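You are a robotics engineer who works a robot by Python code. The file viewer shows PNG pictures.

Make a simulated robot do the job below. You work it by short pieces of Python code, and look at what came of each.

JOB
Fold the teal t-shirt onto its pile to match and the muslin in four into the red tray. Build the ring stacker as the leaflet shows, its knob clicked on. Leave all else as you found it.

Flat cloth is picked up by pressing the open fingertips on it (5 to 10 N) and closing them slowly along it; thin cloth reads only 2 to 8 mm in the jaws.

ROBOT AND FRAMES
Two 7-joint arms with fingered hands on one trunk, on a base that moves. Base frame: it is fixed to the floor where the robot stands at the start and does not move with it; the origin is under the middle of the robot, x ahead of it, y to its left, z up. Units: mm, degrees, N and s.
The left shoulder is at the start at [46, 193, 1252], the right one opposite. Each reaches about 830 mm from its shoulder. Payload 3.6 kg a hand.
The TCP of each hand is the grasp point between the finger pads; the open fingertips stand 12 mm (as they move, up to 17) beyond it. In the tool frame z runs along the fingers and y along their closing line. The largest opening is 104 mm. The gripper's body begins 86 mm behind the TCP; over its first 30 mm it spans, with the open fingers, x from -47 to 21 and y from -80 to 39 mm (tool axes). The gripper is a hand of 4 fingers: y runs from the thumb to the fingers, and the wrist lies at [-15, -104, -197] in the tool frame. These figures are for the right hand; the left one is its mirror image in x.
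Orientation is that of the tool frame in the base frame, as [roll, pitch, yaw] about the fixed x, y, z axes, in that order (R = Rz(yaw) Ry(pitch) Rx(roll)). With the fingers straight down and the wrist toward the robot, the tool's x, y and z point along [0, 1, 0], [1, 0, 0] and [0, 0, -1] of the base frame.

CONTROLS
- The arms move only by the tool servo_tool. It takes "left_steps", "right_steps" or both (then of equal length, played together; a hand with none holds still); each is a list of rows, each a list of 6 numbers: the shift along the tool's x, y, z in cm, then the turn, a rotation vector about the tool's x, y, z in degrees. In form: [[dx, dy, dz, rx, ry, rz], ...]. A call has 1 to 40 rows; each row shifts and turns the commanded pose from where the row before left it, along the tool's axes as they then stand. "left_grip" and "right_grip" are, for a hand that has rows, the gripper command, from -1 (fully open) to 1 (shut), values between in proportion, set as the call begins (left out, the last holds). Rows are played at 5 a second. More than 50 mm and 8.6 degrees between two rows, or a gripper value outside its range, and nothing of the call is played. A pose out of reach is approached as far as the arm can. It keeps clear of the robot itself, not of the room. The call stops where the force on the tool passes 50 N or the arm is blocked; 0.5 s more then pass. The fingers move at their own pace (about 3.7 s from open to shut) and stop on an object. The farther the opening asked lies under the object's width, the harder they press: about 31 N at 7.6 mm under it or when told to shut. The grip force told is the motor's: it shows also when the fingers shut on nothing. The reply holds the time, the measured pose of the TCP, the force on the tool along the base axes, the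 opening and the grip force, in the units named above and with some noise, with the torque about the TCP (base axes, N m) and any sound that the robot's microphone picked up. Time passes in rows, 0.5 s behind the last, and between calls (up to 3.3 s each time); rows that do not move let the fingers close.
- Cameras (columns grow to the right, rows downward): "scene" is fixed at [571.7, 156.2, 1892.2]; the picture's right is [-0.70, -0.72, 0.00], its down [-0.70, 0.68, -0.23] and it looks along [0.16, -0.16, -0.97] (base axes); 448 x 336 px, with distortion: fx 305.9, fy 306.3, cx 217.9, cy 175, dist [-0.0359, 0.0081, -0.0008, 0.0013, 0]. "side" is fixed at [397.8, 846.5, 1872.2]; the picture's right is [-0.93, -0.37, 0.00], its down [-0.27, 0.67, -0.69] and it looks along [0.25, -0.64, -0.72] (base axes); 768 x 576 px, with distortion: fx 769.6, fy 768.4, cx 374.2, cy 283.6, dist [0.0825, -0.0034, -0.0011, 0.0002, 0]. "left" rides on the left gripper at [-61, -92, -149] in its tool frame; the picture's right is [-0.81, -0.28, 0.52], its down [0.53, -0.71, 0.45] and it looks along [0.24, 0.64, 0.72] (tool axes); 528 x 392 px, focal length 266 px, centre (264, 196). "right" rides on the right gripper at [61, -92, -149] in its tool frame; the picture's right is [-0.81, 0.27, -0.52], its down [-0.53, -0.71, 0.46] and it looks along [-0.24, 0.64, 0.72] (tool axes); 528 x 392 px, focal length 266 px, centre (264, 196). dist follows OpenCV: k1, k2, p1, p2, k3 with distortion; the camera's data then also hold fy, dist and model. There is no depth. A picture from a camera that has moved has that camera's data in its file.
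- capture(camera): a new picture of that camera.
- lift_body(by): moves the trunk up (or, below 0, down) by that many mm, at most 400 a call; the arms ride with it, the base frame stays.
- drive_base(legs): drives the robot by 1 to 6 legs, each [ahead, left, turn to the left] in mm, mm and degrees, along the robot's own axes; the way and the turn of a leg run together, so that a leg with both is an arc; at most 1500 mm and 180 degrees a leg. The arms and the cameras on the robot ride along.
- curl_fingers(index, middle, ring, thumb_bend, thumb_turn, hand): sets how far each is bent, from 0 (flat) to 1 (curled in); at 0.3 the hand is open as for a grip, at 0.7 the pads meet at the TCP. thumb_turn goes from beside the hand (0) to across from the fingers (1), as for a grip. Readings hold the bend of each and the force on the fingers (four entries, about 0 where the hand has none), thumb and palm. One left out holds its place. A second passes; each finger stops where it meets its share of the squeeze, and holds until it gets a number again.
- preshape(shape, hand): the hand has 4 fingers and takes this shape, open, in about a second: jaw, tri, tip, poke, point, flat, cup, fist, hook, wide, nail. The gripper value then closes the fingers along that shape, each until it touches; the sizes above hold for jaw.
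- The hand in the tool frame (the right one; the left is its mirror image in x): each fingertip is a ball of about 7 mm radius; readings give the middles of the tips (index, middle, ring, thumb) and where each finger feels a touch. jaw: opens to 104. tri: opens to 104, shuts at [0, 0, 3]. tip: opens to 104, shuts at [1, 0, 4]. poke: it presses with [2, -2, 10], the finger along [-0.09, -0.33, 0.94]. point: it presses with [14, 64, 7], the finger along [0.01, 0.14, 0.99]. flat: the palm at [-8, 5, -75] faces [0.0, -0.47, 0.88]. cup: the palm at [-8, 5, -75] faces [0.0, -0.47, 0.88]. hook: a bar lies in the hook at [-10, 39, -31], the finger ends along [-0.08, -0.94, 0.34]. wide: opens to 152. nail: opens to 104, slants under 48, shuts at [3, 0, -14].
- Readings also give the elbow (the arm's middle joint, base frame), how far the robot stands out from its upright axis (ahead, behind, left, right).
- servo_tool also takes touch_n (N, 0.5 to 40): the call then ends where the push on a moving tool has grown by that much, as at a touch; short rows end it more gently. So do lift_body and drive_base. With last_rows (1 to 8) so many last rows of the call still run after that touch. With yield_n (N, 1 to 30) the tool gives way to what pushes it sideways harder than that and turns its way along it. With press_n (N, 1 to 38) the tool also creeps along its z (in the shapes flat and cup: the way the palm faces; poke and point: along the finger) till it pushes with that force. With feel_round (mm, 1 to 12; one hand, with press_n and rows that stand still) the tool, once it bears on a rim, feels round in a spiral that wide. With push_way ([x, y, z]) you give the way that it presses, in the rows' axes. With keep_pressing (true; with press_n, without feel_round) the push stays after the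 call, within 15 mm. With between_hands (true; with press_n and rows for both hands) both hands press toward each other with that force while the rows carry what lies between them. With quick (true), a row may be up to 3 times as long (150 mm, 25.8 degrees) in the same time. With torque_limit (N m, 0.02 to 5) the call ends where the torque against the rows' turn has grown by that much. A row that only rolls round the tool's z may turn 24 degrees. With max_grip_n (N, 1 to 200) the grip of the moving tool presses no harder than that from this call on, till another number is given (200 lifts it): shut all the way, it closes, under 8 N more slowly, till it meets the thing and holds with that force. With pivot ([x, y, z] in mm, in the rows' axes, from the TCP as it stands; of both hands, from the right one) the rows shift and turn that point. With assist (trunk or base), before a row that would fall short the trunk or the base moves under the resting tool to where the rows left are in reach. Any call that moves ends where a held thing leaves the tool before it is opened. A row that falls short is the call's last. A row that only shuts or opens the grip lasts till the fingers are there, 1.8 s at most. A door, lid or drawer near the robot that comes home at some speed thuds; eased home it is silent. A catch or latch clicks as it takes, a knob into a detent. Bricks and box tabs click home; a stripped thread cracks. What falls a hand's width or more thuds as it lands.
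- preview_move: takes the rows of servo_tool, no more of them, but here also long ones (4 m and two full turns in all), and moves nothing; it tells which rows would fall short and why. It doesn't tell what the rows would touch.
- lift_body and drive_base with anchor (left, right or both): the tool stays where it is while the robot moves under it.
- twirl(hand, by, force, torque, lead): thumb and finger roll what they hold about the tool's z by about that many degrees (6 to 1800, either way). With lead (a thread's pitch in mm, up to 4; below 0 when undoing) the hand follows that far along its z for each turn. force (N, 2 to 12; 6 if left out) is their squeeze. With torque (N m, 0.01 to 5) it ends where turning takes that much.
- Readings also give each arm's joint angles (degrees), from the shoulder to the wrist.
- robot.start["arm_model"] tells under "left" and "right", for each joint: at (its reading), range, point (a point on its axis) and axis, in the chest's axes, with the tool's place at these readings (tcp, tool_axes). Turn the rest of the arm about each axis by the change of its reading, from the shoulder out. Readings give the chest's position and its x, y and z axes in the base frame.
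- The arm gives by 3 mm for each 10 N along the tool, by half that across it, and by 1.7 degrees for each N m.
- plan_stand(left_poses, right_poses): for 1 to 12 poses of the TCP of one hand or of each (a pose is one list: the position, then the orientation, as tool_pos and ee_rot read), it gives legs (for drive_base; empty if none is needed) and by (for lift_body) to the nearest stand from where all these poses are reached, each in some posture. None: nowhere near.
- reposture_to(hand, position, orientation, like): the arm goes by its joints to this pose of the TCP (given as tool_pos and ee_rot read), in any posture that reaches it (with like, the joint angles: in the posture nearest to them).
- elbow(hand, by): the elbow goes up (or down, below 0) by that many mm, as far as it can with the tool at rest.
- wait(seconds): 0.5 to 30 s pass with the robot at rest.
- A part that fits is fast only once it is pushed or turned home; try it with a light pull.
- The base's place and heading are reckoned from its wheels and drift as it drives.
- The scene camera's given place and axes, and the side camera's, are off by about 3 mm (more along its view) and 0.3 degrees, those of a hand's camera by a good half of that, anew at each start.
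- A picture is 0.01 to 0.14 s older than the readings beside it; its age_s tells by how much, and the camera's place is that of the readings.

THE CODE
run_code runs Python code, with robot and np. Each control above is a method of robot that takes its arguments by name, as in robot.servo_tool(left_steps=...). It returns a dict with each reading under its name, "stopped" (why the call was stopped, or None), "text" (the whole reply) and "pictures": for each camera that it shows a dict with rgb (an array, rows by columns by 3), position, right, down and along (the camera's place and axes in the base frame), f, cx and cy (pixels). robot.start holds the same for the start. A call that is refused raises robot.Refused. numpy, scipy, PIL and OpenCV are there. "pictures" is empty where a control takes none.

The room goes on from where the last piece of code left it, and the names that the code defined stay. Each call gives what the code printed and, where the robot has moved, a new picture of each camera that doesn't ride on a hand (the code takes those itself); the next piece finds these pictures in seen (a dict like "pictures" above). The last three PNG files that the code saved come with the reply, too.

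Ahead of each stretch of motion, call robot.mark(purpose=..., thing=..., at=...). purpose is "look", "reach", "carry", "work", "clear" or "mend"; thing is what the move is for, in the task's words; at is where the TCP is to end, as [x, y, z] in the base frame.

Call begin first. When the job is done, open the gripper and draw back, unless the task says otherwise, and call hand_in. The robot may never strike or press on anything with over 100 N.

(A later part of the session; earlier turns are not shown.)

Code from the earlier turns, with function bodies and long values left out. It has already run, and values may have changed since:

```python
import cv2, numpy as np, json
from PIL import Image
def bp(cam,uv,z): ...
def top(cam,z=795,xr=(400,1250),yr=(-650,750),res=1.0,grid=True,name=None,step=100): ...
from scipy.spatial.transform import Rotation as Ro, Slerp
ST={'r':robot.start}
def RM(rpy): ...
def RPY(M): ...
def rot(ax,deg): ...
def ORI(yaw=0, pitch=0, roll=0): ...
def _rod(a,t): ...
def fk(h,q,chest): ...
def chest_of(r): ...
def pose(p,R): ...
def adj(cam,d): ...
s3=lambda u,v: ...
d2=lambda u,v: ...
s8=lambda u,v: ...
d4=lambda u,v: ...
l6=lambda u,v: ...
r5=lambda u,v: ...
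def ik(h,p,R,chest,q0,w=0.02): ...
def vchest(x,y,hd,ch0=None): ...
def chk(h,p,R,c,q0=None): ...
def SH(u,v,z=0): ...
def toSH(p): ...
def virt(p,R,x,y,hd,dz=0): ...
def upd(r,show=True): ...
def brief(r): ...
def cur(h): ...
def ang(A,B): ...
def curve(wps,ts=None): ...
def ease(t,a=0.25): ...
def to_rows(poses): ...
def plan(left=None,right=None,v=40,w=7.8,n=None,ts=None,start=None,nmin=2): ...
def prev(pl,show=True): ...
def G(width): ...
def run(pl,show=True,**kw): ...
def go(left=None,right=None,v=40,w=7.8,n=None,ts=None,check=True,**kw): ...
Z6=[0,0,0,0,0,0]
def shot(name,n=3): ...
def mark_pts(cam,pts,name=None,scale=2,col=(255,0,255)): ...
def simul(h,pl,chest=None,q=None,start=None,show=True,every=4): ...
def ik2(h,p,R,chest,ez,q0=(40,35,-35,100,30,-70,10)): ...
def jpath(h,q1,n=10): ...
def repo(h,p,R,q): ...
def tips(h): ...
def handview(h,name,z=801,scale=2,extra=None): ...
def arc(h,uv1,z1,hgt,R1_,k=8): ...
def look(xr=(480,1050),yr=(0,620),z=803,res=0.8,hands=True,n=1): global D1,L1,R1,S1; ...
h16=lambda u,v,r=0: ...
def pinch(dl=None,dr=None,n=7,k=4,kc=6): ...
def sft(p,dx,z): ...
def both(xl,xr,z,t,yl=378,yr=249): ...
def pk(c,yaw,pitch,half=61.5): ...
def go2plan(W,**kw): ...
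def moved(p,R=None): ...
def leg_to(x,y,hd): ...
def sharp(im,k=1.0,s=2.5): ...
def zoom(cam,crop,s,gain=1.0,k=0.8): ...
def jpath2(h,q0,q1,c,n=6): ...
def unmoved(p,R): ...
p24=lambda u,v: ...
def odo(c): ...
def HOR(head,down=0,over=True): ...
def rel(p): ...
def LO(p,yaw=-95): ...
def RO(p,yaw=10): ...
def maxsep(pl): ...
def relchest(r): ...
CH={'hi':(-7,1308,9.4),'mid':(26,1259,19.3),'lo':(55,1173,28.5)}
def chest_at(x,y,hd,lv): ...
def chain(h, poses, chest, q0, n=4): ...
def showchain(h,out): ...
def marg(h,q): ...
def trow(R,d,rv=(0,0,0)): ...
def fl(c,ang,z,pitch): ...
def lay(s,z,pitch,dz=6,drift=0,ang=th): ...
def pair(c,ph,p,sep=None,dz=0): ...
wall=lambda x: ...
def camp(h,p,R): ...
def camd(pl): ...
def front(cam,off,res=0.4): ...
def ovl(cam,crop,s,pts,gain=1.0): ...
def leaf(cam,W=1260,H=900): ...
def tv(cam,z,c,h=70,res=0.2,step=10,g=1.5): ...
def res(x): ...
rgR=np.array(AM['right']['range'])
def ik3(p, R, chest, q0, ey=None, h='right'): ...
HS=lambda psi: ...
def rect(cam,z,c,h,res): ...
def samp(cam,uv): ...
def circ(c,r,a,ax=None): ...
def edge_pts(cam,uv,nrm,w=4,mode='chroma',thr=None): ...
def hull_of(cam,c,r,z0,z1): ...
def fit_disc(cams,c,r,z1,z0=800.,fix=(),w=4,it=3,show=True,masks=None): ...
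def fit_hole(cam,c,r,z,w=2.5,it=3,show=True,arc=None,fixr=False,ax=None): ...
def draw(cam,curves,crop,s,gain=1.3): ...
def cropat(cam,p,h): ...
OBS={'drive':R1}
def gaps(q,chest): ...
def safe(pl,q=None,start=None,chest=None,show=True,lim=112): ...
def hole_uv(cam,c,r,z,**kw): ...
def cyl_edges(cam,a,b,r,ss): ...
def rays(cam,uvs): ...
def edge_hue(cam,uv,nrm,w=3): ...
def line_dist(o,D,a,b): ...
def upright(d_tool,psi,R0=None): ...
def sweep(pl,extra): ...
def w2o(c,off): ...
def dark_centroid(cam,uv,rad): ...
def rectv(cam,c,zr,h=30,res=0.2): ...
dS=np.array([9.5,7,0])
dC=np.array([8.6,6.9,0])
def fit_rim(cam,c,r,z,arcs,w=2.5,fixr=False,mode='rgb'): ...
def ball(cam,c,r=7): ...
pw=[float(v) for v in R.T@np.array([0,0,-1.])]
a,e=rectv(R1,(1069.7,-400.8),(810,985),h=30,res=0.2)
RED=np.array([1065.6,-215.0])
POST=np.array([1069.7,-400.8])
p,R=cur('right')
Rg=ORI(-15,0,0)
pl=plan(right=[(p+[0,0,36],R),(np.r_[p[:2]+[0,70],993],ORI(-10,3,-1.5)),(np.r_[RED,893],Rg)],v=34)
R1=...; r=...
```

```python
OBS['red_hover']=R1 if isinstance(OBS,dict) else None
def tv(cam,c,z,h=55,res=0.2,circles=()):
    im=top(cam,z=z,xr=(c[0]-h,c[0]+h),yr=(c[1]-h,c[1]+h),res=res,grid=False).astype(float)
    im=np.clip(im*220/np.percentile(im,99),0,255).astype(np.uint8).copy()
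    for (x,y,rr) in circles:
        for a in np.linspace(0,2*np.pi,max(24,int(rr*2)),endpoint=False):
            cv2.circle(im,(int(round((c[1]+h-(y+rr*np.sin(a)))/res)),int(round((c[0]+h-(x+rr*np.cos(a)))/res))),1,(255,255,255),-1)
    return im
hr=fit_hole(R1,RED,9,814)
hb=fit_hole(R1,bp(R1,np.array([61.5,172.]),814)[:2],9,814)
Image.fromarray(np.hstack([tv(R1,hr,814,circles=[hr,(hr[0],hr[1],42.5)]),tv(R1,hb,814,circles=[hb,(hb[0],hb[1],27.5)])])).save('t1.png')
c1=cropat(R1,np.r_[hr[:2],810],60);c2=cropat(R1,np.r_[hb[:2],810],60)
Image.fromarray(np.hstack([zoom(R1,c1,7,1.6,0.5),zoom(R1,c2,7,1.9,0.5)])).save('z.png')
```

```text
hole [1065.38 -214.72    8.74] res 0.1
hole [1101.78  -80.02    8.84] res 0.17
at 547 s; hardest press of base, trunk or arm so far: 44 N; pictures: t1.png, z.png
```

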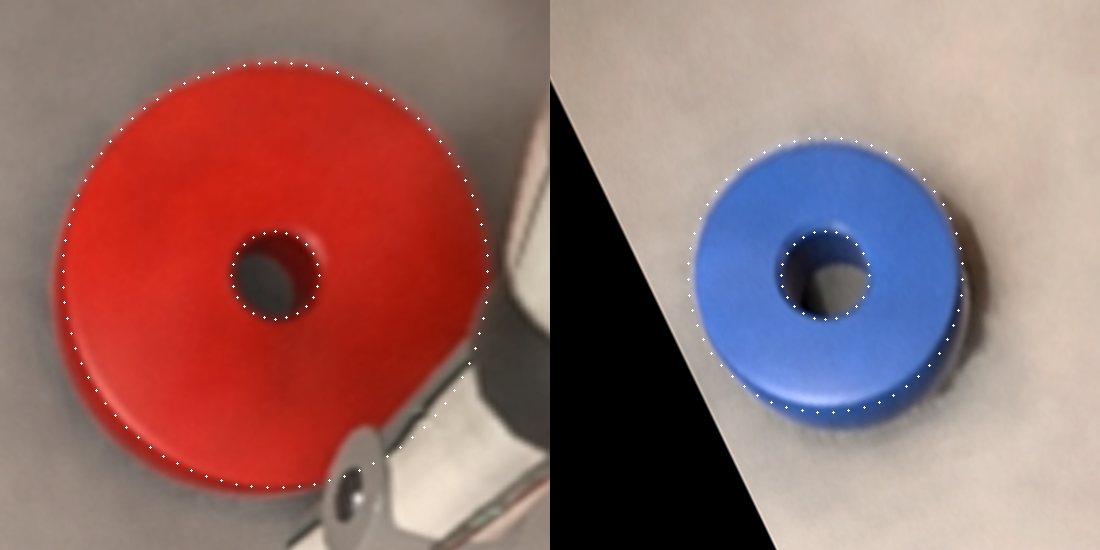

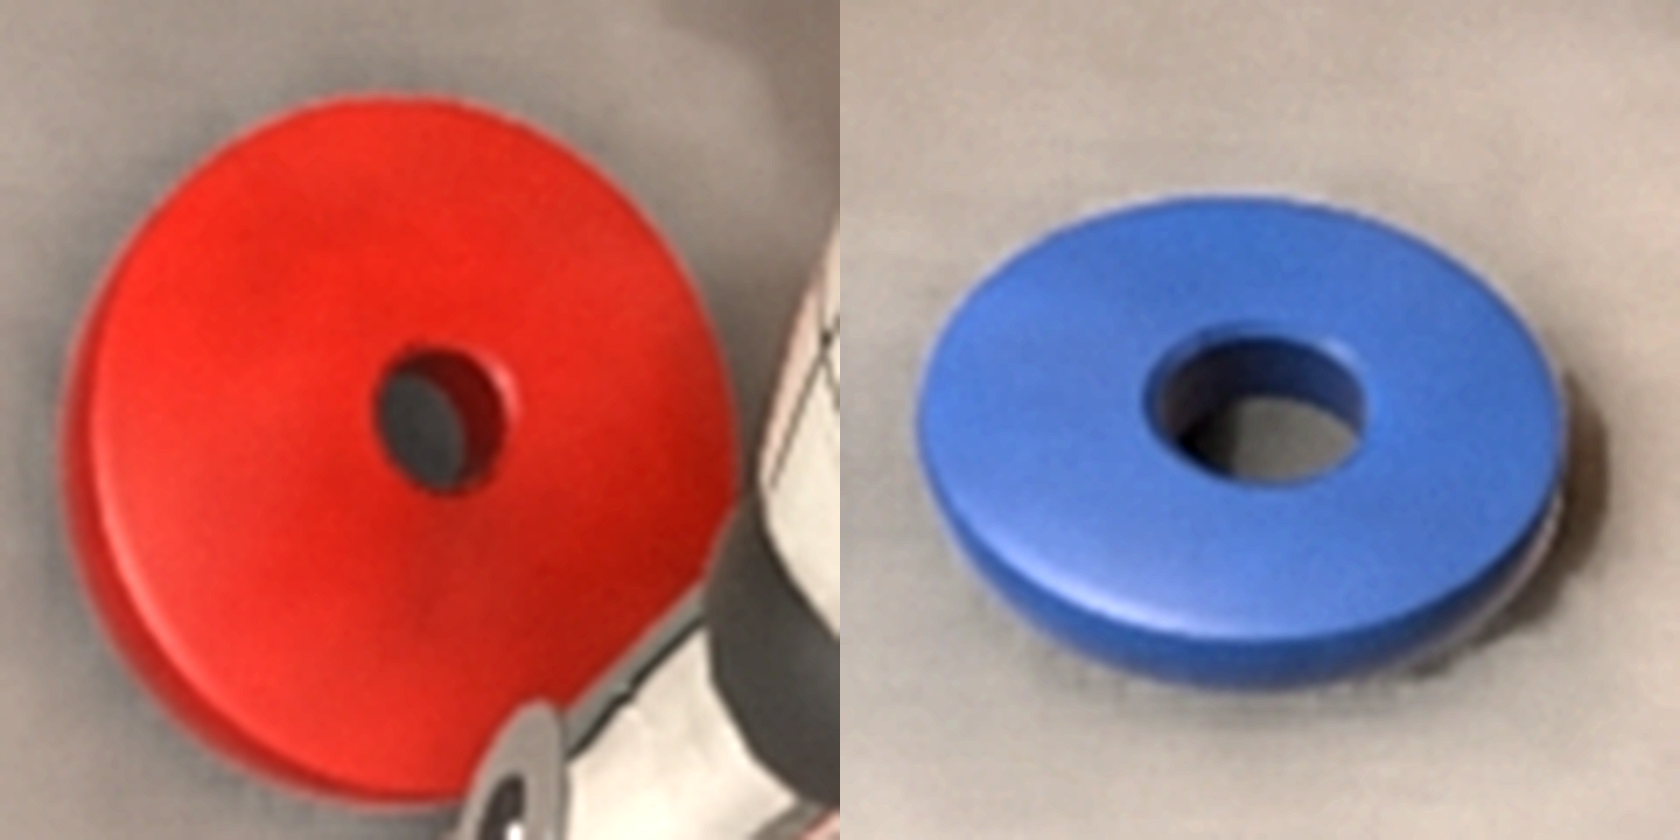

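```python
RED=hr[:2].copy();BLUE=hb[:2].copy()
Rg=ORI(-15,1.2,0)
pl=plan(right=[(np.r_[RED,850],Rg),(np.r_[RED,821],Rg)],v=22)
if safe(pl) and prev(pl):
    r=run(pl,right_grip=-1.0)
    print(r['right_fingertips'],r['right_gripper_width']);print(tips('right').round(1))
    if not r['stopped'] and r['right_gripper_width']>99:
        p,R=cur('right');d=np.r_[RED-p[:2],0]
        rv=np.degrees(Ro.from_matrix(R.T@Rg).as_rotvec())
        rows=[trow(R,d+[0,0,-2.5],rv)]+[trow(Rg,[0,0,-2.0])]*6+[trow(Rg,[0,0,1.5])]
        r=robot.servo_tool(right_steps=rows,touch_n=3.0,last_rows=1);upd(r)
        print(r['right_fingertips'],r['right_gripper_width']);print(tips('right').round(1))
    R1=shot('right',2)
    Image.fromarray(cv2.resize(R1['rgb'],None,fx=2,fy=2,interpolation=cv2.INTER_CUBIC)).save('h.png')
```

```text
safe True gaps elbow/bulb/wrist [224. 300. 351.] lowest [1046. 1028. 1016.] margin 29.0 err 0.0 end q [ 58.   8. -26.  54.  -4. -61.  47.] elbow [ 690. -310. 1046.]
rows 4 every row is in reach
t 551.0 stopped: None
  l [772.5, 335.1, 964.6] [158.2, 0.0, 113.6] F [-0.4, -1.2, 0.0] w 24.1 gf 0.0 q [-14, 74, 8, 124, 6, -46, 76] elb [343.0, 363.0, 1182.0]
  r [1065.4, -213.9, 820.5] [179.0, 0.0, 75.0] F [-0.6, -0.5, -0.3] w 96.3 gf 0.0 q [58, 8, -26, 54, -4, -61, 46] elb [691.0, -309.0, 1046.0]
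  * right joints allow a turn about the tool's z of : [30.0, -70.0]
  * hardest press of base, trunk or arm so far : 44 N
  * stops so far : 1
[[8.6, 57.9, 2.6], [-9.4, 58.8, 4.0], [-24.5, -7.1, -55.3], [-0.3, -59.2, 1.6]] 96.3
[[1123.6 -220.6  818.9]
 [1119.8 -238.2  817.5]
 [1051.3 -235.5  875.7]
 [1008.2 -198.9  817.9]]
at 553 s; hardest press of base, trunk or arm so far: 44 N; pictures: scene, side, h.png
```

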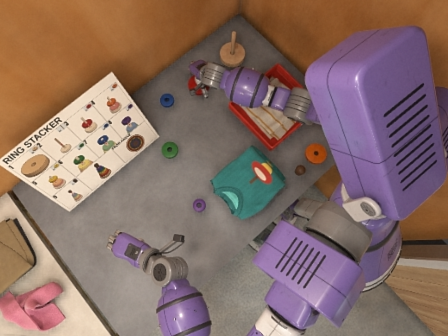

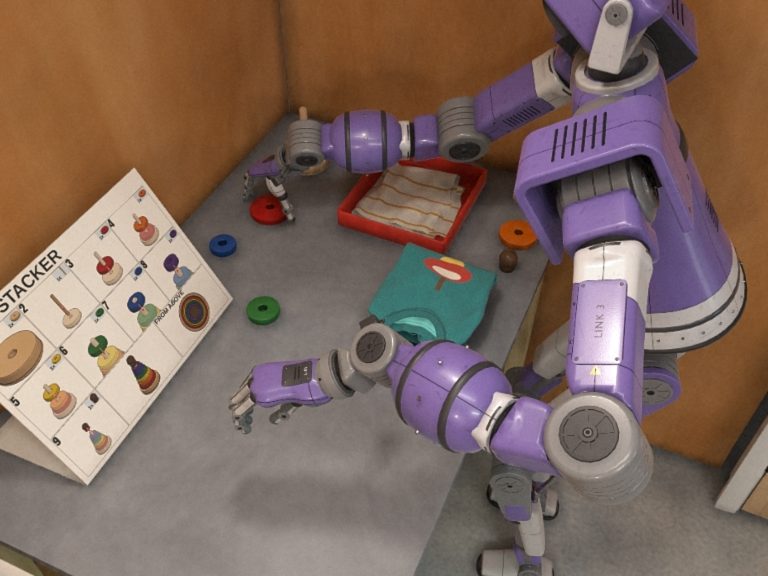

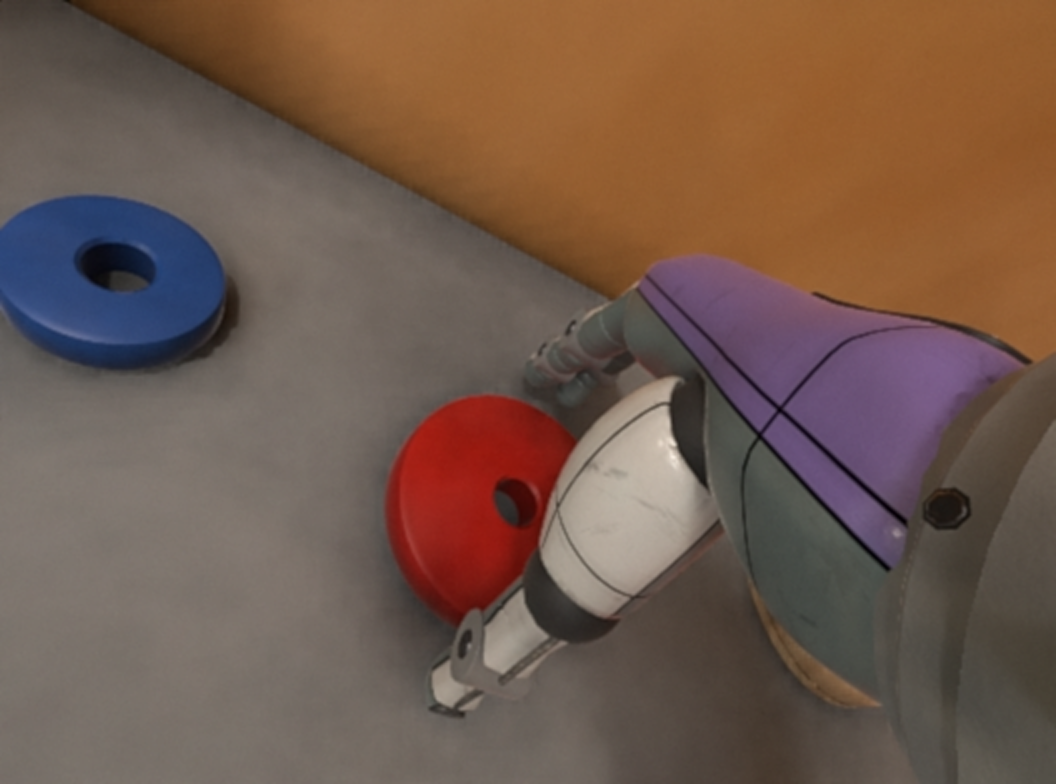

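```python
h2=fit_hole(R1,RED,8.7,814); hb2=fit_hole(R1,BLUE,8.7,814)
for z in (812,814,816,818):
    print(z,fit_hole(R1,BLUE,8.7,z,show=False).round(2),fit_hole(OBS['red_hover'],BLUE,8.7,z,show=False).round(2),fit_hole(R1,RED,8.7,z,show=False).round(2),fit_hole(OBS['red_hover'],RED,8.7,z,show=False).round(2))
p,R=cur('right');d=np.r_[RED-p[:2],0]
rv=np.degrees(Ro.from_matrix(R.T@Rg).as_rotvec())
rows=[trow(R,d+[0,0,-2.5],rv)]+[trow(Rg,[0,0,-2.0])]*6+[trow(Rg,[0,0,1.5])]
r=robot.servo_tool(right_steps=rows,touch_n=3.0,last_rows=1);upd(r)
print(r['right_fingertips'],r['right_gripper_width']);print(tips('right').round(1))
```

```text
hole [1065.67 -214.95    8.72] res 0.14
hole [1102.18  -79.92    8.74] res 0.09
812 [1103.63  -79.26    8.84] [1102.81  -79.5     8.92] [1066.64 -216.04    8.84] [1066.02 -215.51    8.84]
814 [1102.18  -79.92    8.74] [1101.78  -80.01    8.84] [1065.67 -214.95    8.72] [1065.35 -214.71    8.75]
816 [1100.72  -80.56    8.63] [1100.75  -80.5     8.76] [1064.69 -213.85    8.61] [1064.65 -213.95    8.68]
818 [1100.4   -80.38    9.45] [1099.68  -80.7     8.81] [1064.51 -213.86    9.62] [1064.   -213.16    8.59]
t 557.2 stopped: None
  l [772.4, 335.1, 964.5] [158.2, 0.0, 113.6] F [-0.4, -1.4, 0.4] w 24.1 gf 0.1 q [-14, 74, 8, 124, 6, -46, 76] elb [343.0, 363.0, 1182.0]
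  r [1065.2, -215.6, 812.1] [178.7, -0.1, 75.0] F [-0.7, -0.2, -0.4] w 96.3 gf 0.0 q [58, 8, -26, 52, -5, -59, 47] elb [689.0, -308.0, 1045.0]
  * right joints allow a turn about the tool's z of : [30.0, -60.0]
  * a touch in row 7; it went on from row 8 : 
  * hardest press of base, trunk or arm so far : 44 N
  * stops so far : 1
[[8.6, 57.9, 2.6], [-7.9, 58.5, 4.7], [-24.5, -7.1, -55.3], [-0.3, -59.2, 1.6]] 96.3
[[1123.4 -222.3  810.8]
 [1119.8 -238.4  808.7]
 [1050.8 -237.2  867.2]
 [1008.  -200.6  809.2]]
at 558 s; hardest press of base, trunk or arm so far: 44 N; pictures: scene, side
```

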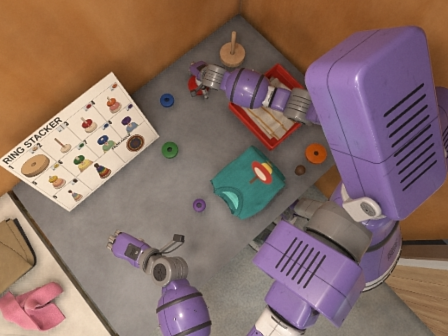

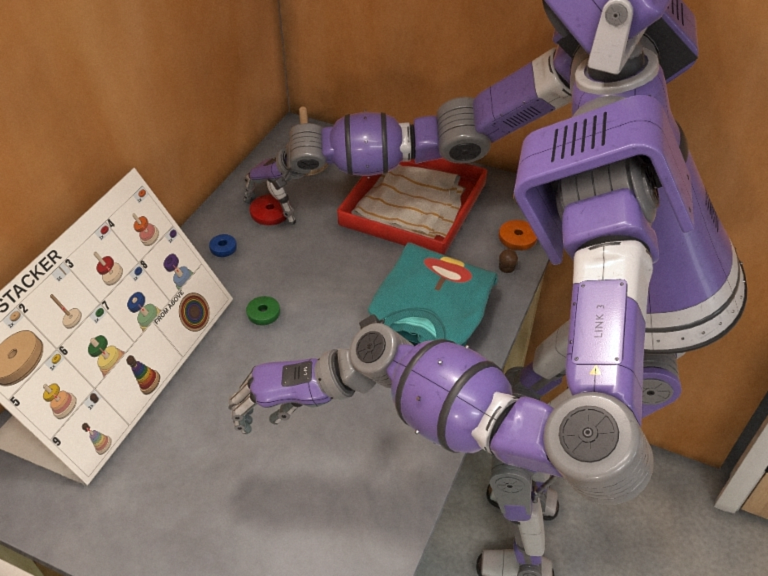

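```python
RED=np.array([1064.7,-213.9]);BLUE=np.array([1100.7,-80.5])
p,R=cur('right')
rows=[trow(R,[-0.4,1.2,-0.3])]+[Z6]*5
r=robot.servo_tool(right_steps=rows,right_grip=1.0,max_grip_n=10);upd(r)
def fing(r=None):
    r=r or ST['r'];print('tips',r['right_fingertips'],'w',r['right_gripper_width'],'ff',r['right_finger forces'],'touch',r.get('right_touch'))
fing()
R1=shot('right',3)
Image.fromarray(cv2.resize(R1['rgb'],None,fx=2,fy=2,interpolation=cv2.INTER_CUBIC)).save('h.png')
h2=fit_hole(R1,RED,8.7,816)
```

```text
t 561.3 stopped: None
  l [772.4, 335.2, 964.5] [158.2, 0.0, 113.6] F [-0.4, -1.5, 0.5] w 24.1 gf 0.0 q [-14, 74, 8, 124, 6, -46, 76] elb [343.0, 363.0, 1182.0]
  r [1065.3, -213.9, 812.8] [178.8, -0.2, 75.0] F [-0.8, 0.0, 0.8] w 80.1 gf 9.6 q [58, 8, -26, 52, -5, -59, 47] elb [690.0, -307.0, 1046.0]
  * left_mean force : [-0.42, -1.29, 0.49]
  * right_mean force : [-0.75, -0.3, 0.11]
  * right_touch : [[8.6, 41.9, 4.2], [-9.1, 42.2, 3.6], None, [1.0, -43.1, 4.1]]
  * right joints allow a turn about the tool's z of : [30.0, -60.0]
  * hardest press of base, trunk or arm so far : 44 N
  * stops so far : 1
tips [[9.1, 46.9, 3.8], [-8.7, 47.2, 4.0], [-25.2, -6.7, -59.2], [-0.3, -46.9, 3.1]] w 80.1 ff [3.9, 4.4, 0.1, 0.0, 9.5, 0.1] touch [[8.6, 41.9, 4.2], [-9.1, 42.2, 3.6], None, [1.0, -43.1, 4.1]]
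hole [1065.06 -213.86    8.52] res 0.14
at 561 s; hardest press of base, trunk or arm so far: 44 N; pictures: scene, side, h.png
```

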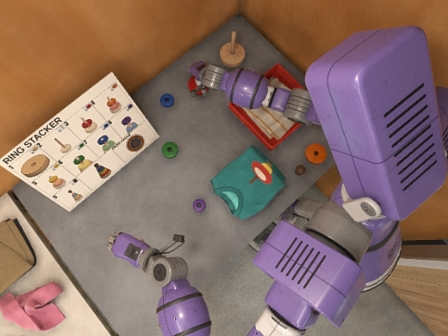

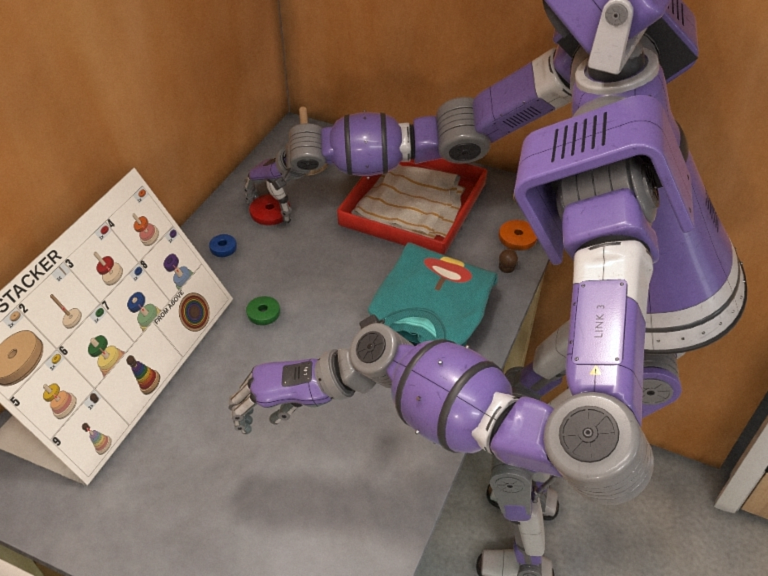

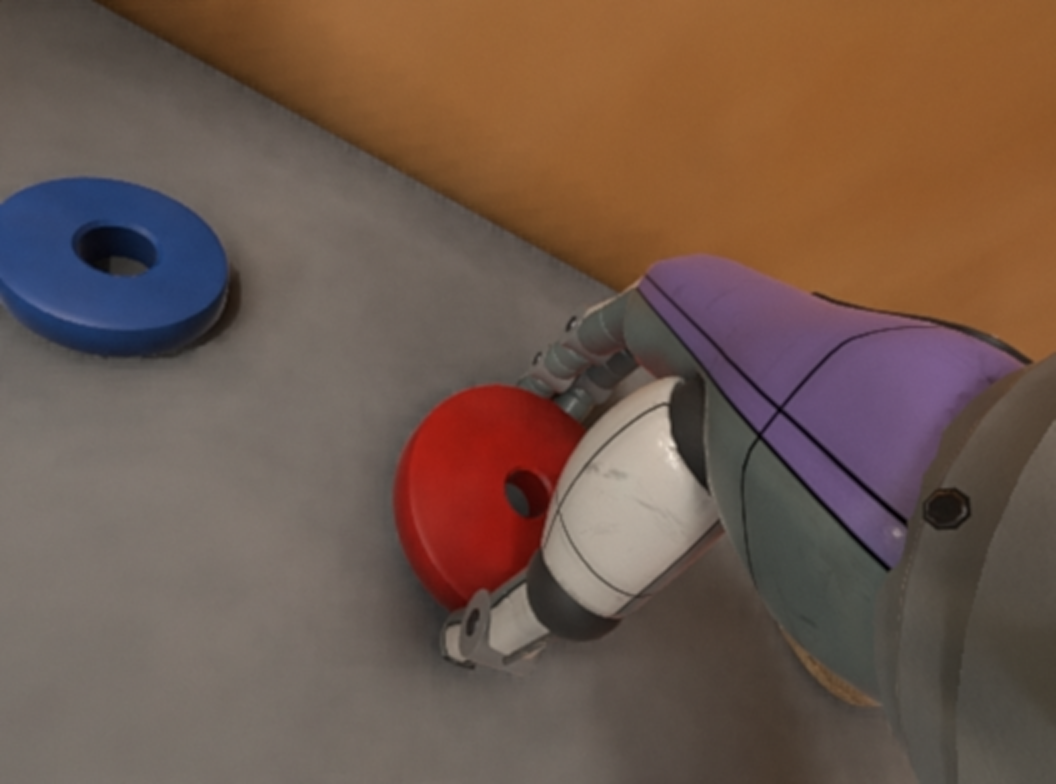

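```python
p,R=cur('right')
INH=R.T@(np.r_[h2[:2],816]-p);print('hole top in tool',INH.round(2));RGRAB=R.copy();OBS['red_grab']=R1
pl=plan(right=[(p+[0,0,40],R),(np.r_[p[:2]+[1,-35],935],R),(np.r_[p[:2]+[3,-110],975],R),(np.r_[POST+[0,8],970],R),(np.r_[POST,964],R)],v=32)
robot.mark(purpose='carry',thing='red ring',at=[1069.7,-400.8,878.])
def trace(pl,start=None):
    p,R=start or cur('right');o=[]
    for row in pl['right_steps']:
        p=p+R@np.array(row[:3])*10;R=R@Ro.from_rotvec(np.radians(row[3:])).as_matrix();o.append(p)
    return np.array(o)
print(trace(pl).round())
if safe(pl) and prev(pl):
    r=run(pl);fing()
    R1=shot('right',4)
    Image.fromarray(cv2.resize(R1['rgb'],None,fx=2,fy=2,interpolation=cv2.INTER_CUBIC)).save('h.png')
    a,e=rectv(R1,POST,(810,985),h=30,res=0.2);Image.fromarray(a).save('v.png')
```

```text
hole top in tool [-0.02 -0.17 -3.2 ]
[[1065. -214.  817.]
 [1065. -214.  829.]
 [1065. -214.  849.]
 [1065. -217.  876.]
 [1066. -228.  904.]
 [1066. -243.  928.]
 [1067. -260.  946.]
 [1067. -285.  963.]
 [1068. -313.  974.]
 [1069. -340.  975.]
 [1069. -368.  973.]
 [1070. -387.  971.]
 [1070. -398.  967.]
 [1070. -401.  964.]]
safe True gaps elbow/bulb/wrist [114. 145. 165.] lowest [1046. 1025. 1012.] margin 28.0 err 0.0 end q [ 58.  29. -11.  75.  16. -77.  25.] elbow [ 687. -427. 1074.]
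rows 14 every row is in reach
t 564.4 stopped: None
  l [772.5, 335.1, 964.5] [158.2, 0.0, 113.6] F [-0.4, -1.2, 0.6] w 24.1 gf 0.0 q [-14, 74, 8, 124, 6, -46, 76] elb [343.0, 363.0, 1182.0]
  r [1069.8, -400.9, 964.4] [178.7, -0.1, 74.9] F [-0.6, -0.3, -1.2] w 80.5 gf 10.4 q [58, 30, -12, 75, 16, -77, 26] elb [687.0, -430.0, 1076.0]
  * right_touch : [[6.8, 41.9, 2.1], [-8.4, 42.3, 3.3], None, [-0.4, -40.8, 2.9]]
  * right joints allow a turn about the tool's z of : [80.0, -70.0]
  * hardest press of base, trunk or arm so far : 44 N
  * stops so far : 1
tips [[8.4, 47.1, 5.3], [-8.7, 47.2, 4.0], [-26.5, -4.0, -66.5], [-0.3, -46.9, 3.1]] w 80.5 ff [4.1, 4.6, 0.0, 0.0, 8.6, 0.0] touch [[6.8, 41.9, 2.1], [-8.4, 42.3, 3.3], None, [-0.4, -40.8, 2.9]]
at 564 s; hardest press of base, trunk or arm so far: 44 N; pictures: scene, side, h.png, v.png
```

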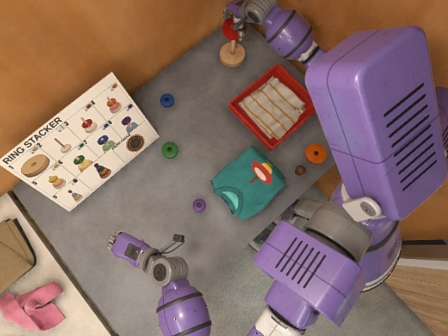

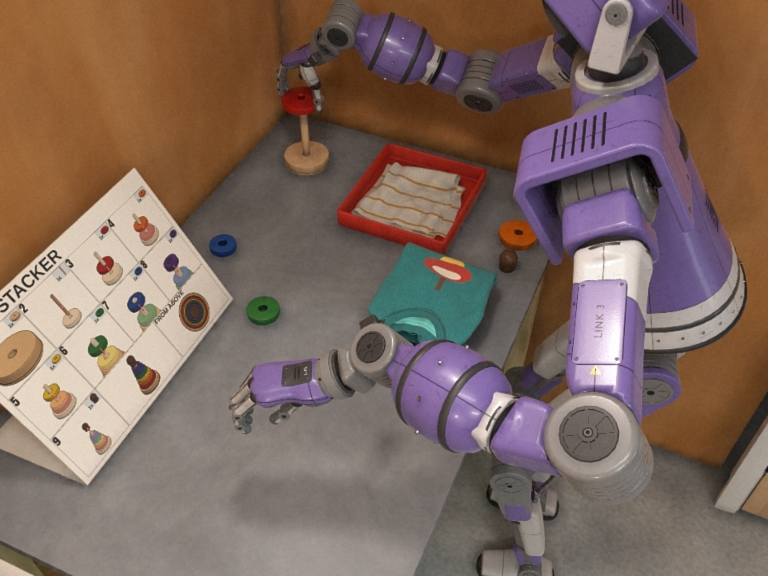

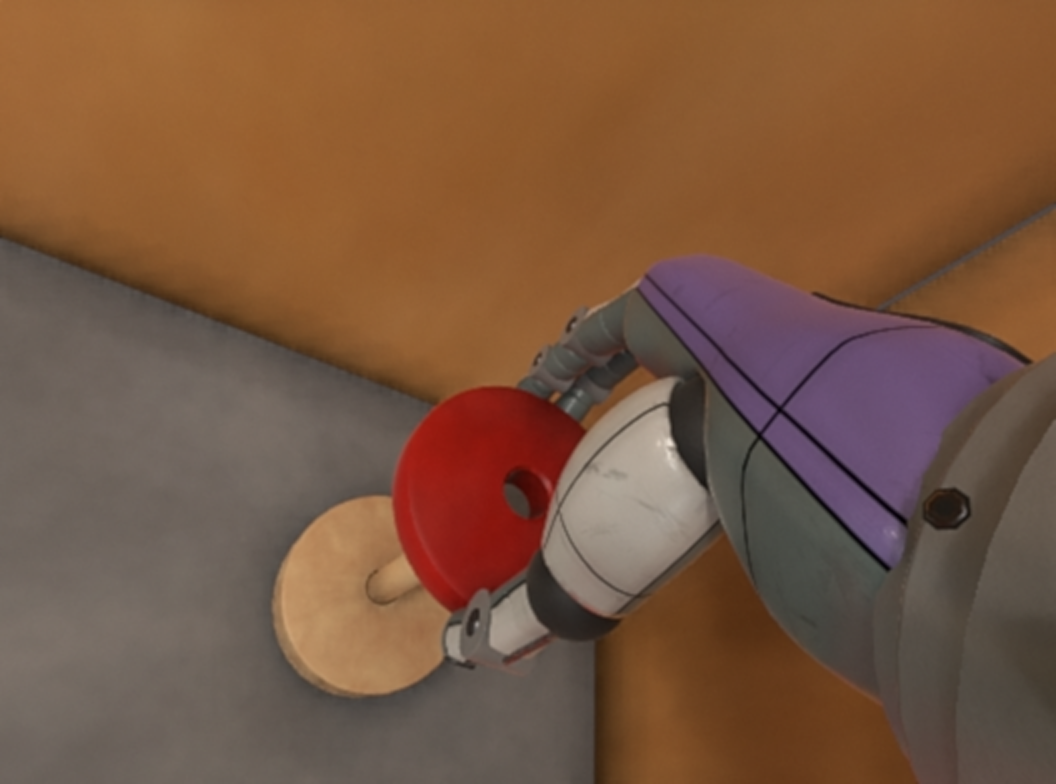

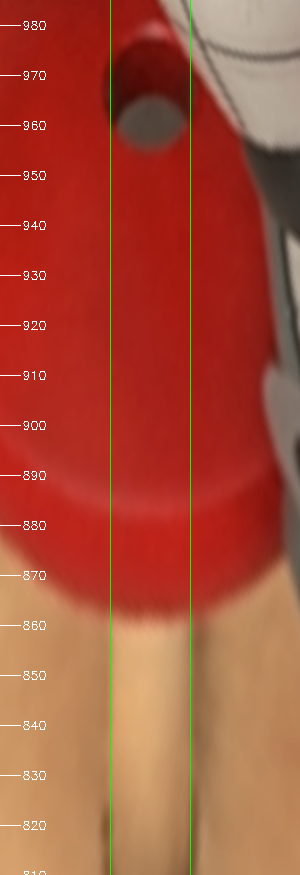

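```python
p,R=cur('right');ht=p+R@INH
h3=fit_hole(R1,ht,8.6,ht[2]);print('expected',ht.round(2))
b=fit_rim(R1,(1069,-400),48.5,822.5,[(20,200)]);print('rim',b.round(2))
b2=fit_hole(R1,(1069,-400),8.8,822.5,arc=(90,200))
D1=shot('side',6);S1=shot('scene',6)
Image.fromarray(tv(R1,(1069,-400),822.5,h=60,circles=[b,b2])).save('t1.png')
print(dS,dC)
Do=w2o(D1,dS);So=w2o(S1,dC)
a,e=rectv(Do,POST,(800,990),h=55,res=0.25);a2,e2=rectv(So,POST,(800,990),h=55,res=0.25);print(e,e2)
Image.fromarray(np.hstack([a,a2])).save('v.png')
```

```text
hole [1069.62 -400.47    8.77] res 0.19
expected [1069.56 -400.86  967.6 ]
rim [1069.   -399.79   49.91]
hole [1068.69 -399.6     9.32] res 0.07
[9.5 7.  0. ] [8.6 6.9 0. ]
[-0.8838142  -0.46783807  0.        ] [-0.7535625  -0.65737627  0.        ]
at 564 s; hardest press of base, trunk or arm so far: 44 N; pictures: t1.png, v.png
```

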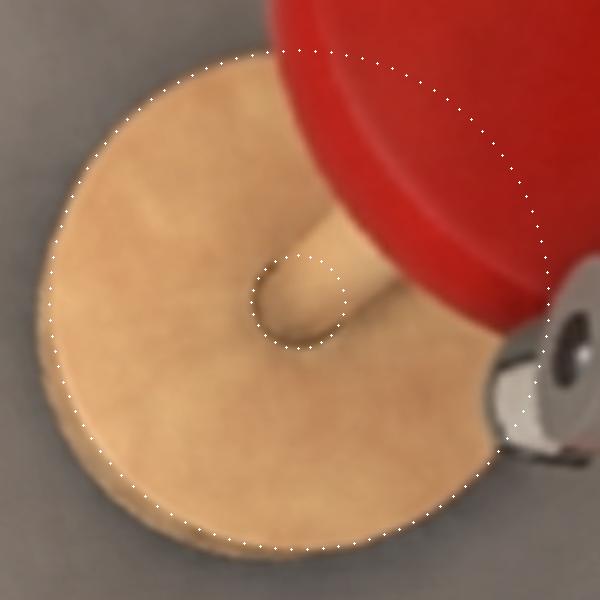

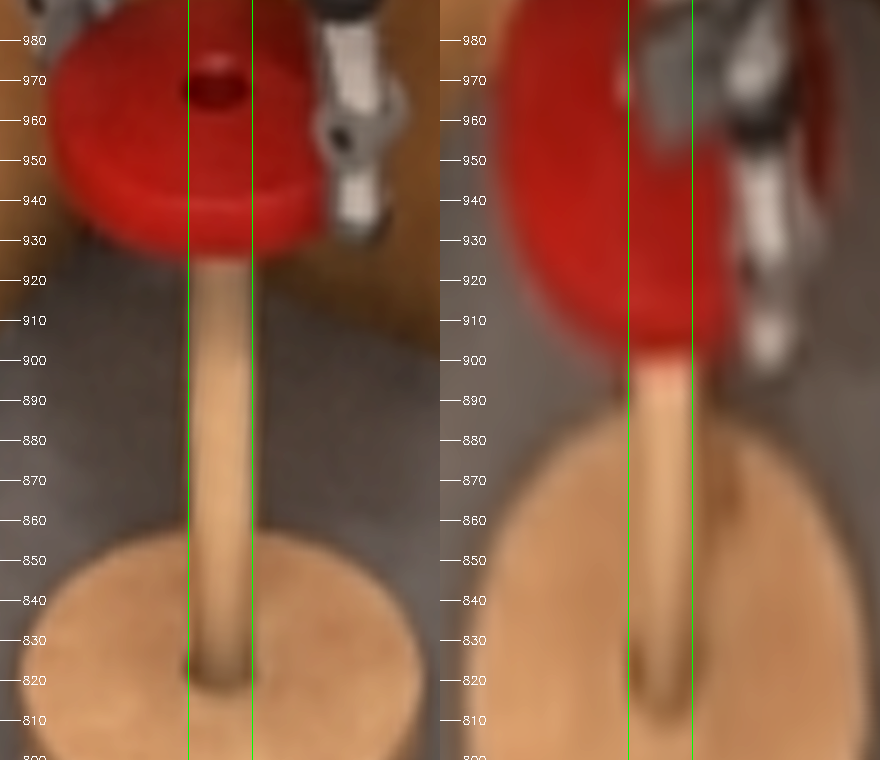

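```python
POST=np.array([1068.4,-399.9])
def thread(hxy,zend,tn=3.5):
    p,R=cur('right');d=POST-hxy
    rows=[trow(R,[d[0],d[1],-4]),trow(R,[0,0,-3]),trow(R,[0,0,-2.5]),trow(R,[0,0,-2.5]),trow(R,[0,0,-3]),trow(R,[0,0,-4])]
    rest=p[2]-19-zend;n=int(np.ceil(rest/5));rows+=[trow(R,[0,0,-rest/n])]*n
    pl={'right_steps':rows}
    if safe(pl,lim=108):
        r=run(pl,touch_n=tn);fing();return r
r=thread(h3[:2],879)
R1=shot('right',3)
Image.fromarray(cv2.resize(R1['rgb'],None,fx=2,fy=2,interpolation=cv2.INTER_CUBIC)).save('h.png')
```

```text
safe True gaps elbow/bulb/wrist [111. 144. 166.] lowest [1054. 1066. 1074.] margin 38.0 err 0.0 end q [ 53.  27. -13.  67.  14. -64.  27.] elbow [ 672. -419. 1054.]
t 568.8 stopped: None
  l [772.5, 335.1, 964.5] [158.2, 0.0, 113.6] F [-0.2, -1.3, 0.6] w 24.1 gf 0.1 q [-14, 74, 8, 124, 6, -46, 76] elb [343.0, 363.0, 1182.0]
  r [1068.4, -399.8, 878.7] [178.7, -0.1, 74.9] F [-0.5, -0.3, -1.1] w 77.8 gf 10.3 q [53, 27, -13, 67, 13, -64, 27] elb [672.0, -418.0, 1053.0]
  * right_touch : [[9.4, 42.2, 3.7], [-7.6, 42.2, 3.7], None, [0.2, -40.5, 3.1]]
  * right joints allow a turn about the tool's z of : [70.0, -60.0]
  * hardest press of base, trunk or arm so far : 44 N
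  * stops so far : 1
tips [[8.6, 47.0, 3.8], [-8.1, 47.5, 4.7], [-26.5, -4.0, -66.5], [-0.4, -45.1, 2.5]] w 77.8 ff [4.6, 5.0, 0.0, 0.1, 9.7, 0.1] touch [[9.4, 42.2, 3.7], [-7.6, 42.2, 3.7], None, [0.2, -40.5, 3.1]]
at 569 s; hardest press of base, trunk or arm so far: 44 N; pictures: scene, side, h.png
```

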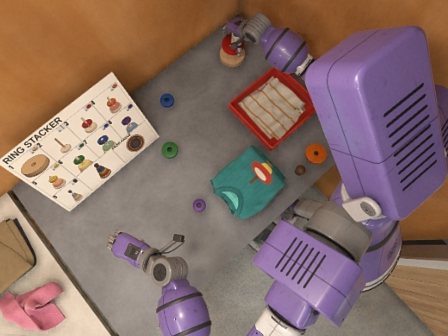

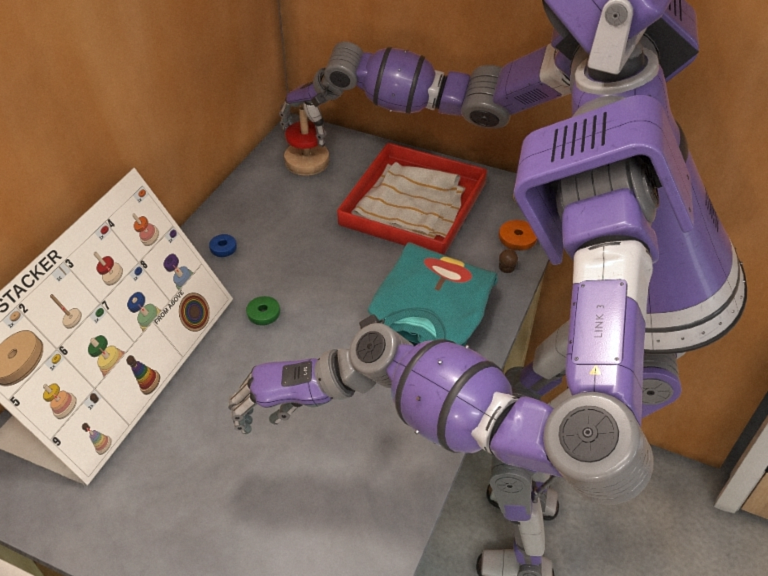

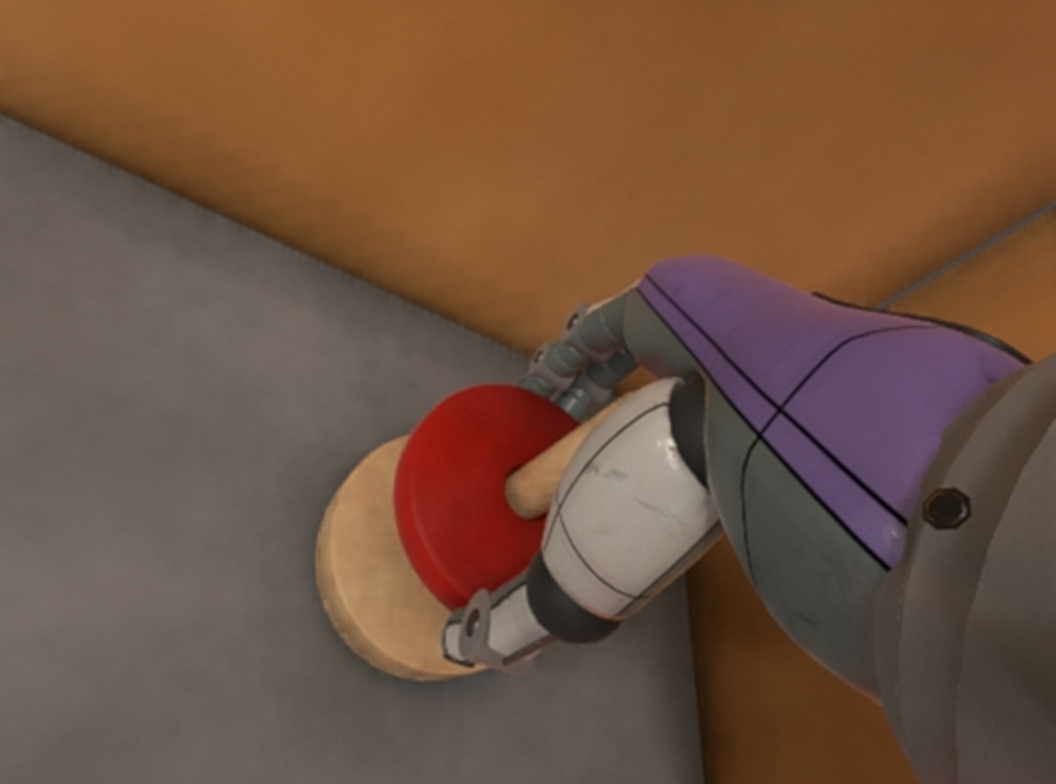

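```python
c0=chest_of(ST['r']);q0=np.array(ST['r']['right_joint angles'])
print(fk('right',q0,c0)[2].round())
D1=shot('side',4);S1=shot('scene',4);Do=w2o(D1,dS);So=w2o(S1,dC)
Image.fromarray(np.hstack([top(c,z=816,xr=(480,800),yr=(-560,-140),res=0.5,step=50) for c in (So,Do)])).save('t1.png')
```

```text
[[ 456. -246. 1265.]
 [ 467. -313. 1265.]
 [ 521. -347. 1198.]
 [ 672. -418. 1053.]
 [ 768. -417. 1043.]
 [ 959. -386. 1073.]
 [ 992. -394. 1030.]]
at 569 s; hardest press of base, trunk or arm so far: 44 N; pictures: t1.png
```

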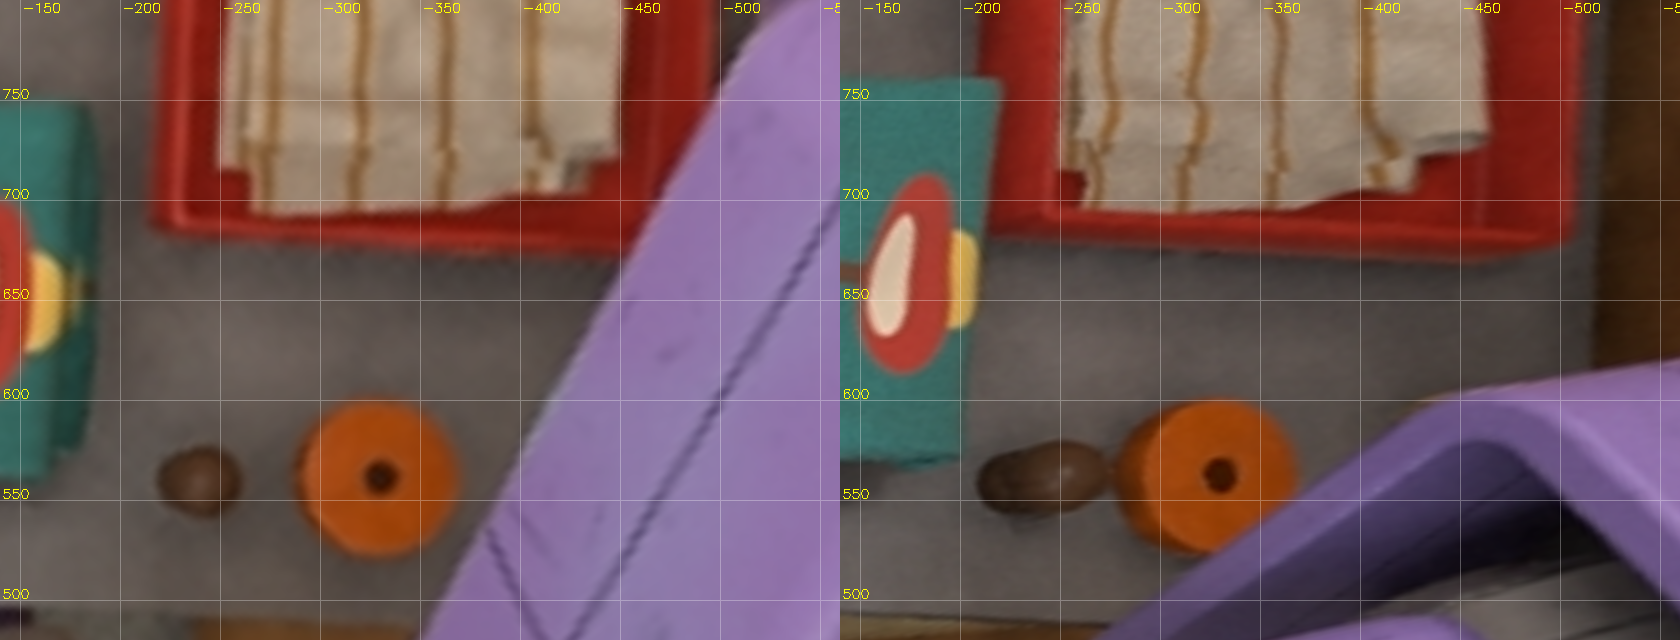

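```python
print(CH)
ORG=np.array([561.5,-330.]);YEL=np.array([568.5,-461.]);KNB=np.array([559.,-233.]);PUR=np.array([723.5,109.]);GRN=np.array([945.,46.])
bx,by,bh=ST['r']['robot x, y, heading']
for lv in CH:
  ch=chest_at(bx,by,bh,lv);print(lv,ch[0].round(),'shoulder',fk('right',q0,ch)[2][1].round())
  for nm,P in (('post',POST),('org',ORG),('yel',YEL)):
    for yaw in (-30,-15,0):
      o=[]
      q=q0 if nm=='post' else np.array([-30,20,0,130,0,-20,20.])
      for z in ((965,880) if nm=='post' else (813,880)):
        q,e,el=ik3(np.r_[P,z],ORI(yaw,1.2,0),ch,q);g=gaps(q,ch)
        o.append(f"z{z} e{e:.0f} q{q.round().astype(int)} el{el.round().astype(int)} g{int(g[0])},{int(g[1])},{int(g[2])}")
      print('  ',nm,yaw,' | '.join(o))
```

```text
{'hi': (-7, 1308, 9.4), 'mid': (26, 1259, 19.3), 'lo': (55, 1173, 28.5)}
hi [ 390. -129. 1308.] shoulder [ 439. -317. 1305.]
   post -30 z965 e0 q[ 55  23 -15  60   3 -73  41] el[ 682 -394 1122] g147,175,194 | z880 e0 q[ 54  19 -17  45   0 -58  44] el[ 681 -377 1114] g164,182,194
   post -15 z965 e0 q[ 53  22  -8  62   9 -68  20] el[ 674 -398 1114] g142,157,166 | z880 e0 q[ 52  20  -9  47   8 -53  21] el[ 672 -384 1106] g156,162,166
   post 0 z965 e0 q[ 53  22  -1  60  18 -66  -2] el[ 675 -398 1114] g142,139,137 | z880 e0 q[ 52  20  -1  44  18 -51  -6] el[ 674 -386 1109] g154,144,137
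   org -30 z813 e0 q[-48 -17   4 132 -29 -40  37] el[ 193 -263 1118] g257,248,242 | z880 e8 q[-51   5 -10 144 -40 -60  60] el[ 189 -377 1126] g142,205,246
   org -15 z813 e0 q[-50  -7   4 132 -16 -37  25] el[ 186 -317 1120] g202,209,214 | z880 e10 q[-55   4  -2 144 -24 -45  40] el[ 176 -376 1145] g142,186,215
   org 0 z813 e0 q[-51   4   5 132  -2 -34  13] el[ 190 -377 1125] g142,168,186 | z880 e8 q[-56   3   7 144   2 -39  10] el[ 173 -376 1150] g142,166,182
   yel -30 z813 e0 q[-47   1  22 128  -1 -41  33] el[ 200 -372 1109] g148,126,111 | z880 e0 q[-51   1  27 142   5 -50  31] el[ 186 -377 1130] g142,124,111
   yel -15 z813 e0 q[-47   2  27 126  22 -36   4] el[ 199 -377 1112] g142,107,83 | z880 e0 q[-51   1  33 139  26 -46   5] el[ 185 -377 1132] g142,107,83
   yel 0 z813 e0 q[-45   2  33 123  46 -40 -28] el[ 206 -377 1105] g142,90,55 | z880 e0 q[-49   1  39 136  47 -49 -23] el[ 192 -377 1122] g142,90,55
mid [ 423. -124. 1259.] shoulder [ 471. -312. 1252.]
   post -30 z965 e0 q[ 61  24  -8  77   2 -86  36] el[ 700 -399 1056] g142,173,194 | z880 e0 q[ 56  22  -9  69   0 -73  40] el[ 682 -392 1035] g149,176,194
   post -15 z965 e0 q[ 59  23  -1  78   8 -82  18] el[ 693 -398 1049] g142,157,166 | z880 e0 q[ 54  21  -2  70   7 -68  19] el[ 674 -392 1028] g148,159,166
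   post 0 z965 e0 q[ 59  22   5  76  17 -80  -2] el[ 693 -398 1049] g142,139,137 | z880 e0 q[ 54  20   5  68  16 -67  -3] el[ 675 -391 1028] g149,142,137
   org -30 z813 e0 q[-49 -17   1 143 -28 -41  38] el[ 193 -265 1116] g254,247,242 | z880 e46 q[-55   6 -17 144 -68 -52  82] el[ 186 -378 1139] g141,217,267
   org -15 z813 e0 q[-51  -6   3 143 -16 -37  27] el[ 187 -325 1121] g194,206,214 | z880 e47 q[-62   4  -3 144 -55 -26  70] el[ 174 -377 1177] g142,185,213
   org 0 z813 e0 q[-52   3   6 143  -1 -34  13] el[ 191 -377 1127] g142,168,186 | z880 e44 q[-63   3  11 144  15 -14   3] el[ 173 -380 1183] g138,152,161
   yel -30 z813 e0 q[-48   2  25 139   3 -41  35] el[ 199 -375 1109] g145,125,111 | z880 e27 q[-55   1  35 144  23 -36  25] el[ 184 -378 1146] g141,107,84
   yel -15 z813 e0 q[-48   2  31 136  27 -36   5] el[ 199 -377 1111] g142,107,83 | z880 e13 q[-53   0  41 144  43 -40  -1] el[ 186 -377 1139] g142,97,68
   yel 0 z813 e0 q[-46   1  37 133  52 -40 -27] el[ 204 -377 1101] g142,90,55 | z880 e0 q[-50   0  46 144  56 -48 -22] el[ 192 -377 1124] g142,90,55
lo [ 452. -120. 1173.] shoulder [ 498. -308. 1163.]
   post -30 z965 e0 q[  74   25   -5   88    2 -101   32] el[ 739 -400  986] g142,173,194 | z880 e0 q[ 65  26  -8  86   4 -90  38] el[ 709 -411  955] g131,169,194
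   post -15 z965 e0 q[ 73  24   2  89   9 -98  15] el[ 734 -400  979] g142,156,166 | z880 e0 q[ 63  25  -1  87  11 -86  20] el[ 701 -411  948] g130,152,166
   post 0 z965 e0 q[ 73  23   7  88  17 -96  -1] el[ 734 -400  979] g142,139,137 | z880 e0 q[ 63  24   5  85  19 -84   1] el[ 701 -409  947] g132,135,137
   org -30 z813 e55 q[-57   6 -18 144 -84 -46  99] el[ 198 -379 1109] g141,215,264 | z880 e90 q[ -65    7  -25  144 -112  -53  118] el[ 194 -380 1158] g139,224,281
   org -15 z813 e54 q[-63 -15   5 144 -35  -1  47] el[ 187 -279 1143] g240,221,209 | z880 e91 q[-66 -23  23 144 -57  27  84] el[ 192 -242 1160] g277,204,156
   org 0 z813 e51 q[-65   5  10 144 -25  -1  44] el[ 196 -388 1152] g131,147,157 | z880 e85 q[-66 -20  30 144 -58  36  84] el[ 188 -263 1162] g256,178,125
   yel -30 z813 e34 q[-58   1  37 144  32 -24  23] el[ 196 -380 1120] g140,101,75 | z880 e61 q[-65   0  54 144  86 -27 -13] el[ 193 -378 1164] g141,73,27
   yel -15 z813 e20 q[-55   1  43 144  56 -30  -8] el[ 198 -378 1109] g141,92,59 | z880 e45 q[-60   0  60 144  92 -37 -28] el[ 194 -378 1141] g142,68,19
   yel 0 z813 e6 q[-51   0  49 144  69 -41 -29] el[ 202 -377 1090] g142,85,47 | z880 e29 q[-53   0  66 144  94 -51 -38] el[ 199 -378 1103] g142,64,11
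at 569 s; hardest press of base, trunk or arm so far: 44 N; pictures: none, as the robot has not moved
```

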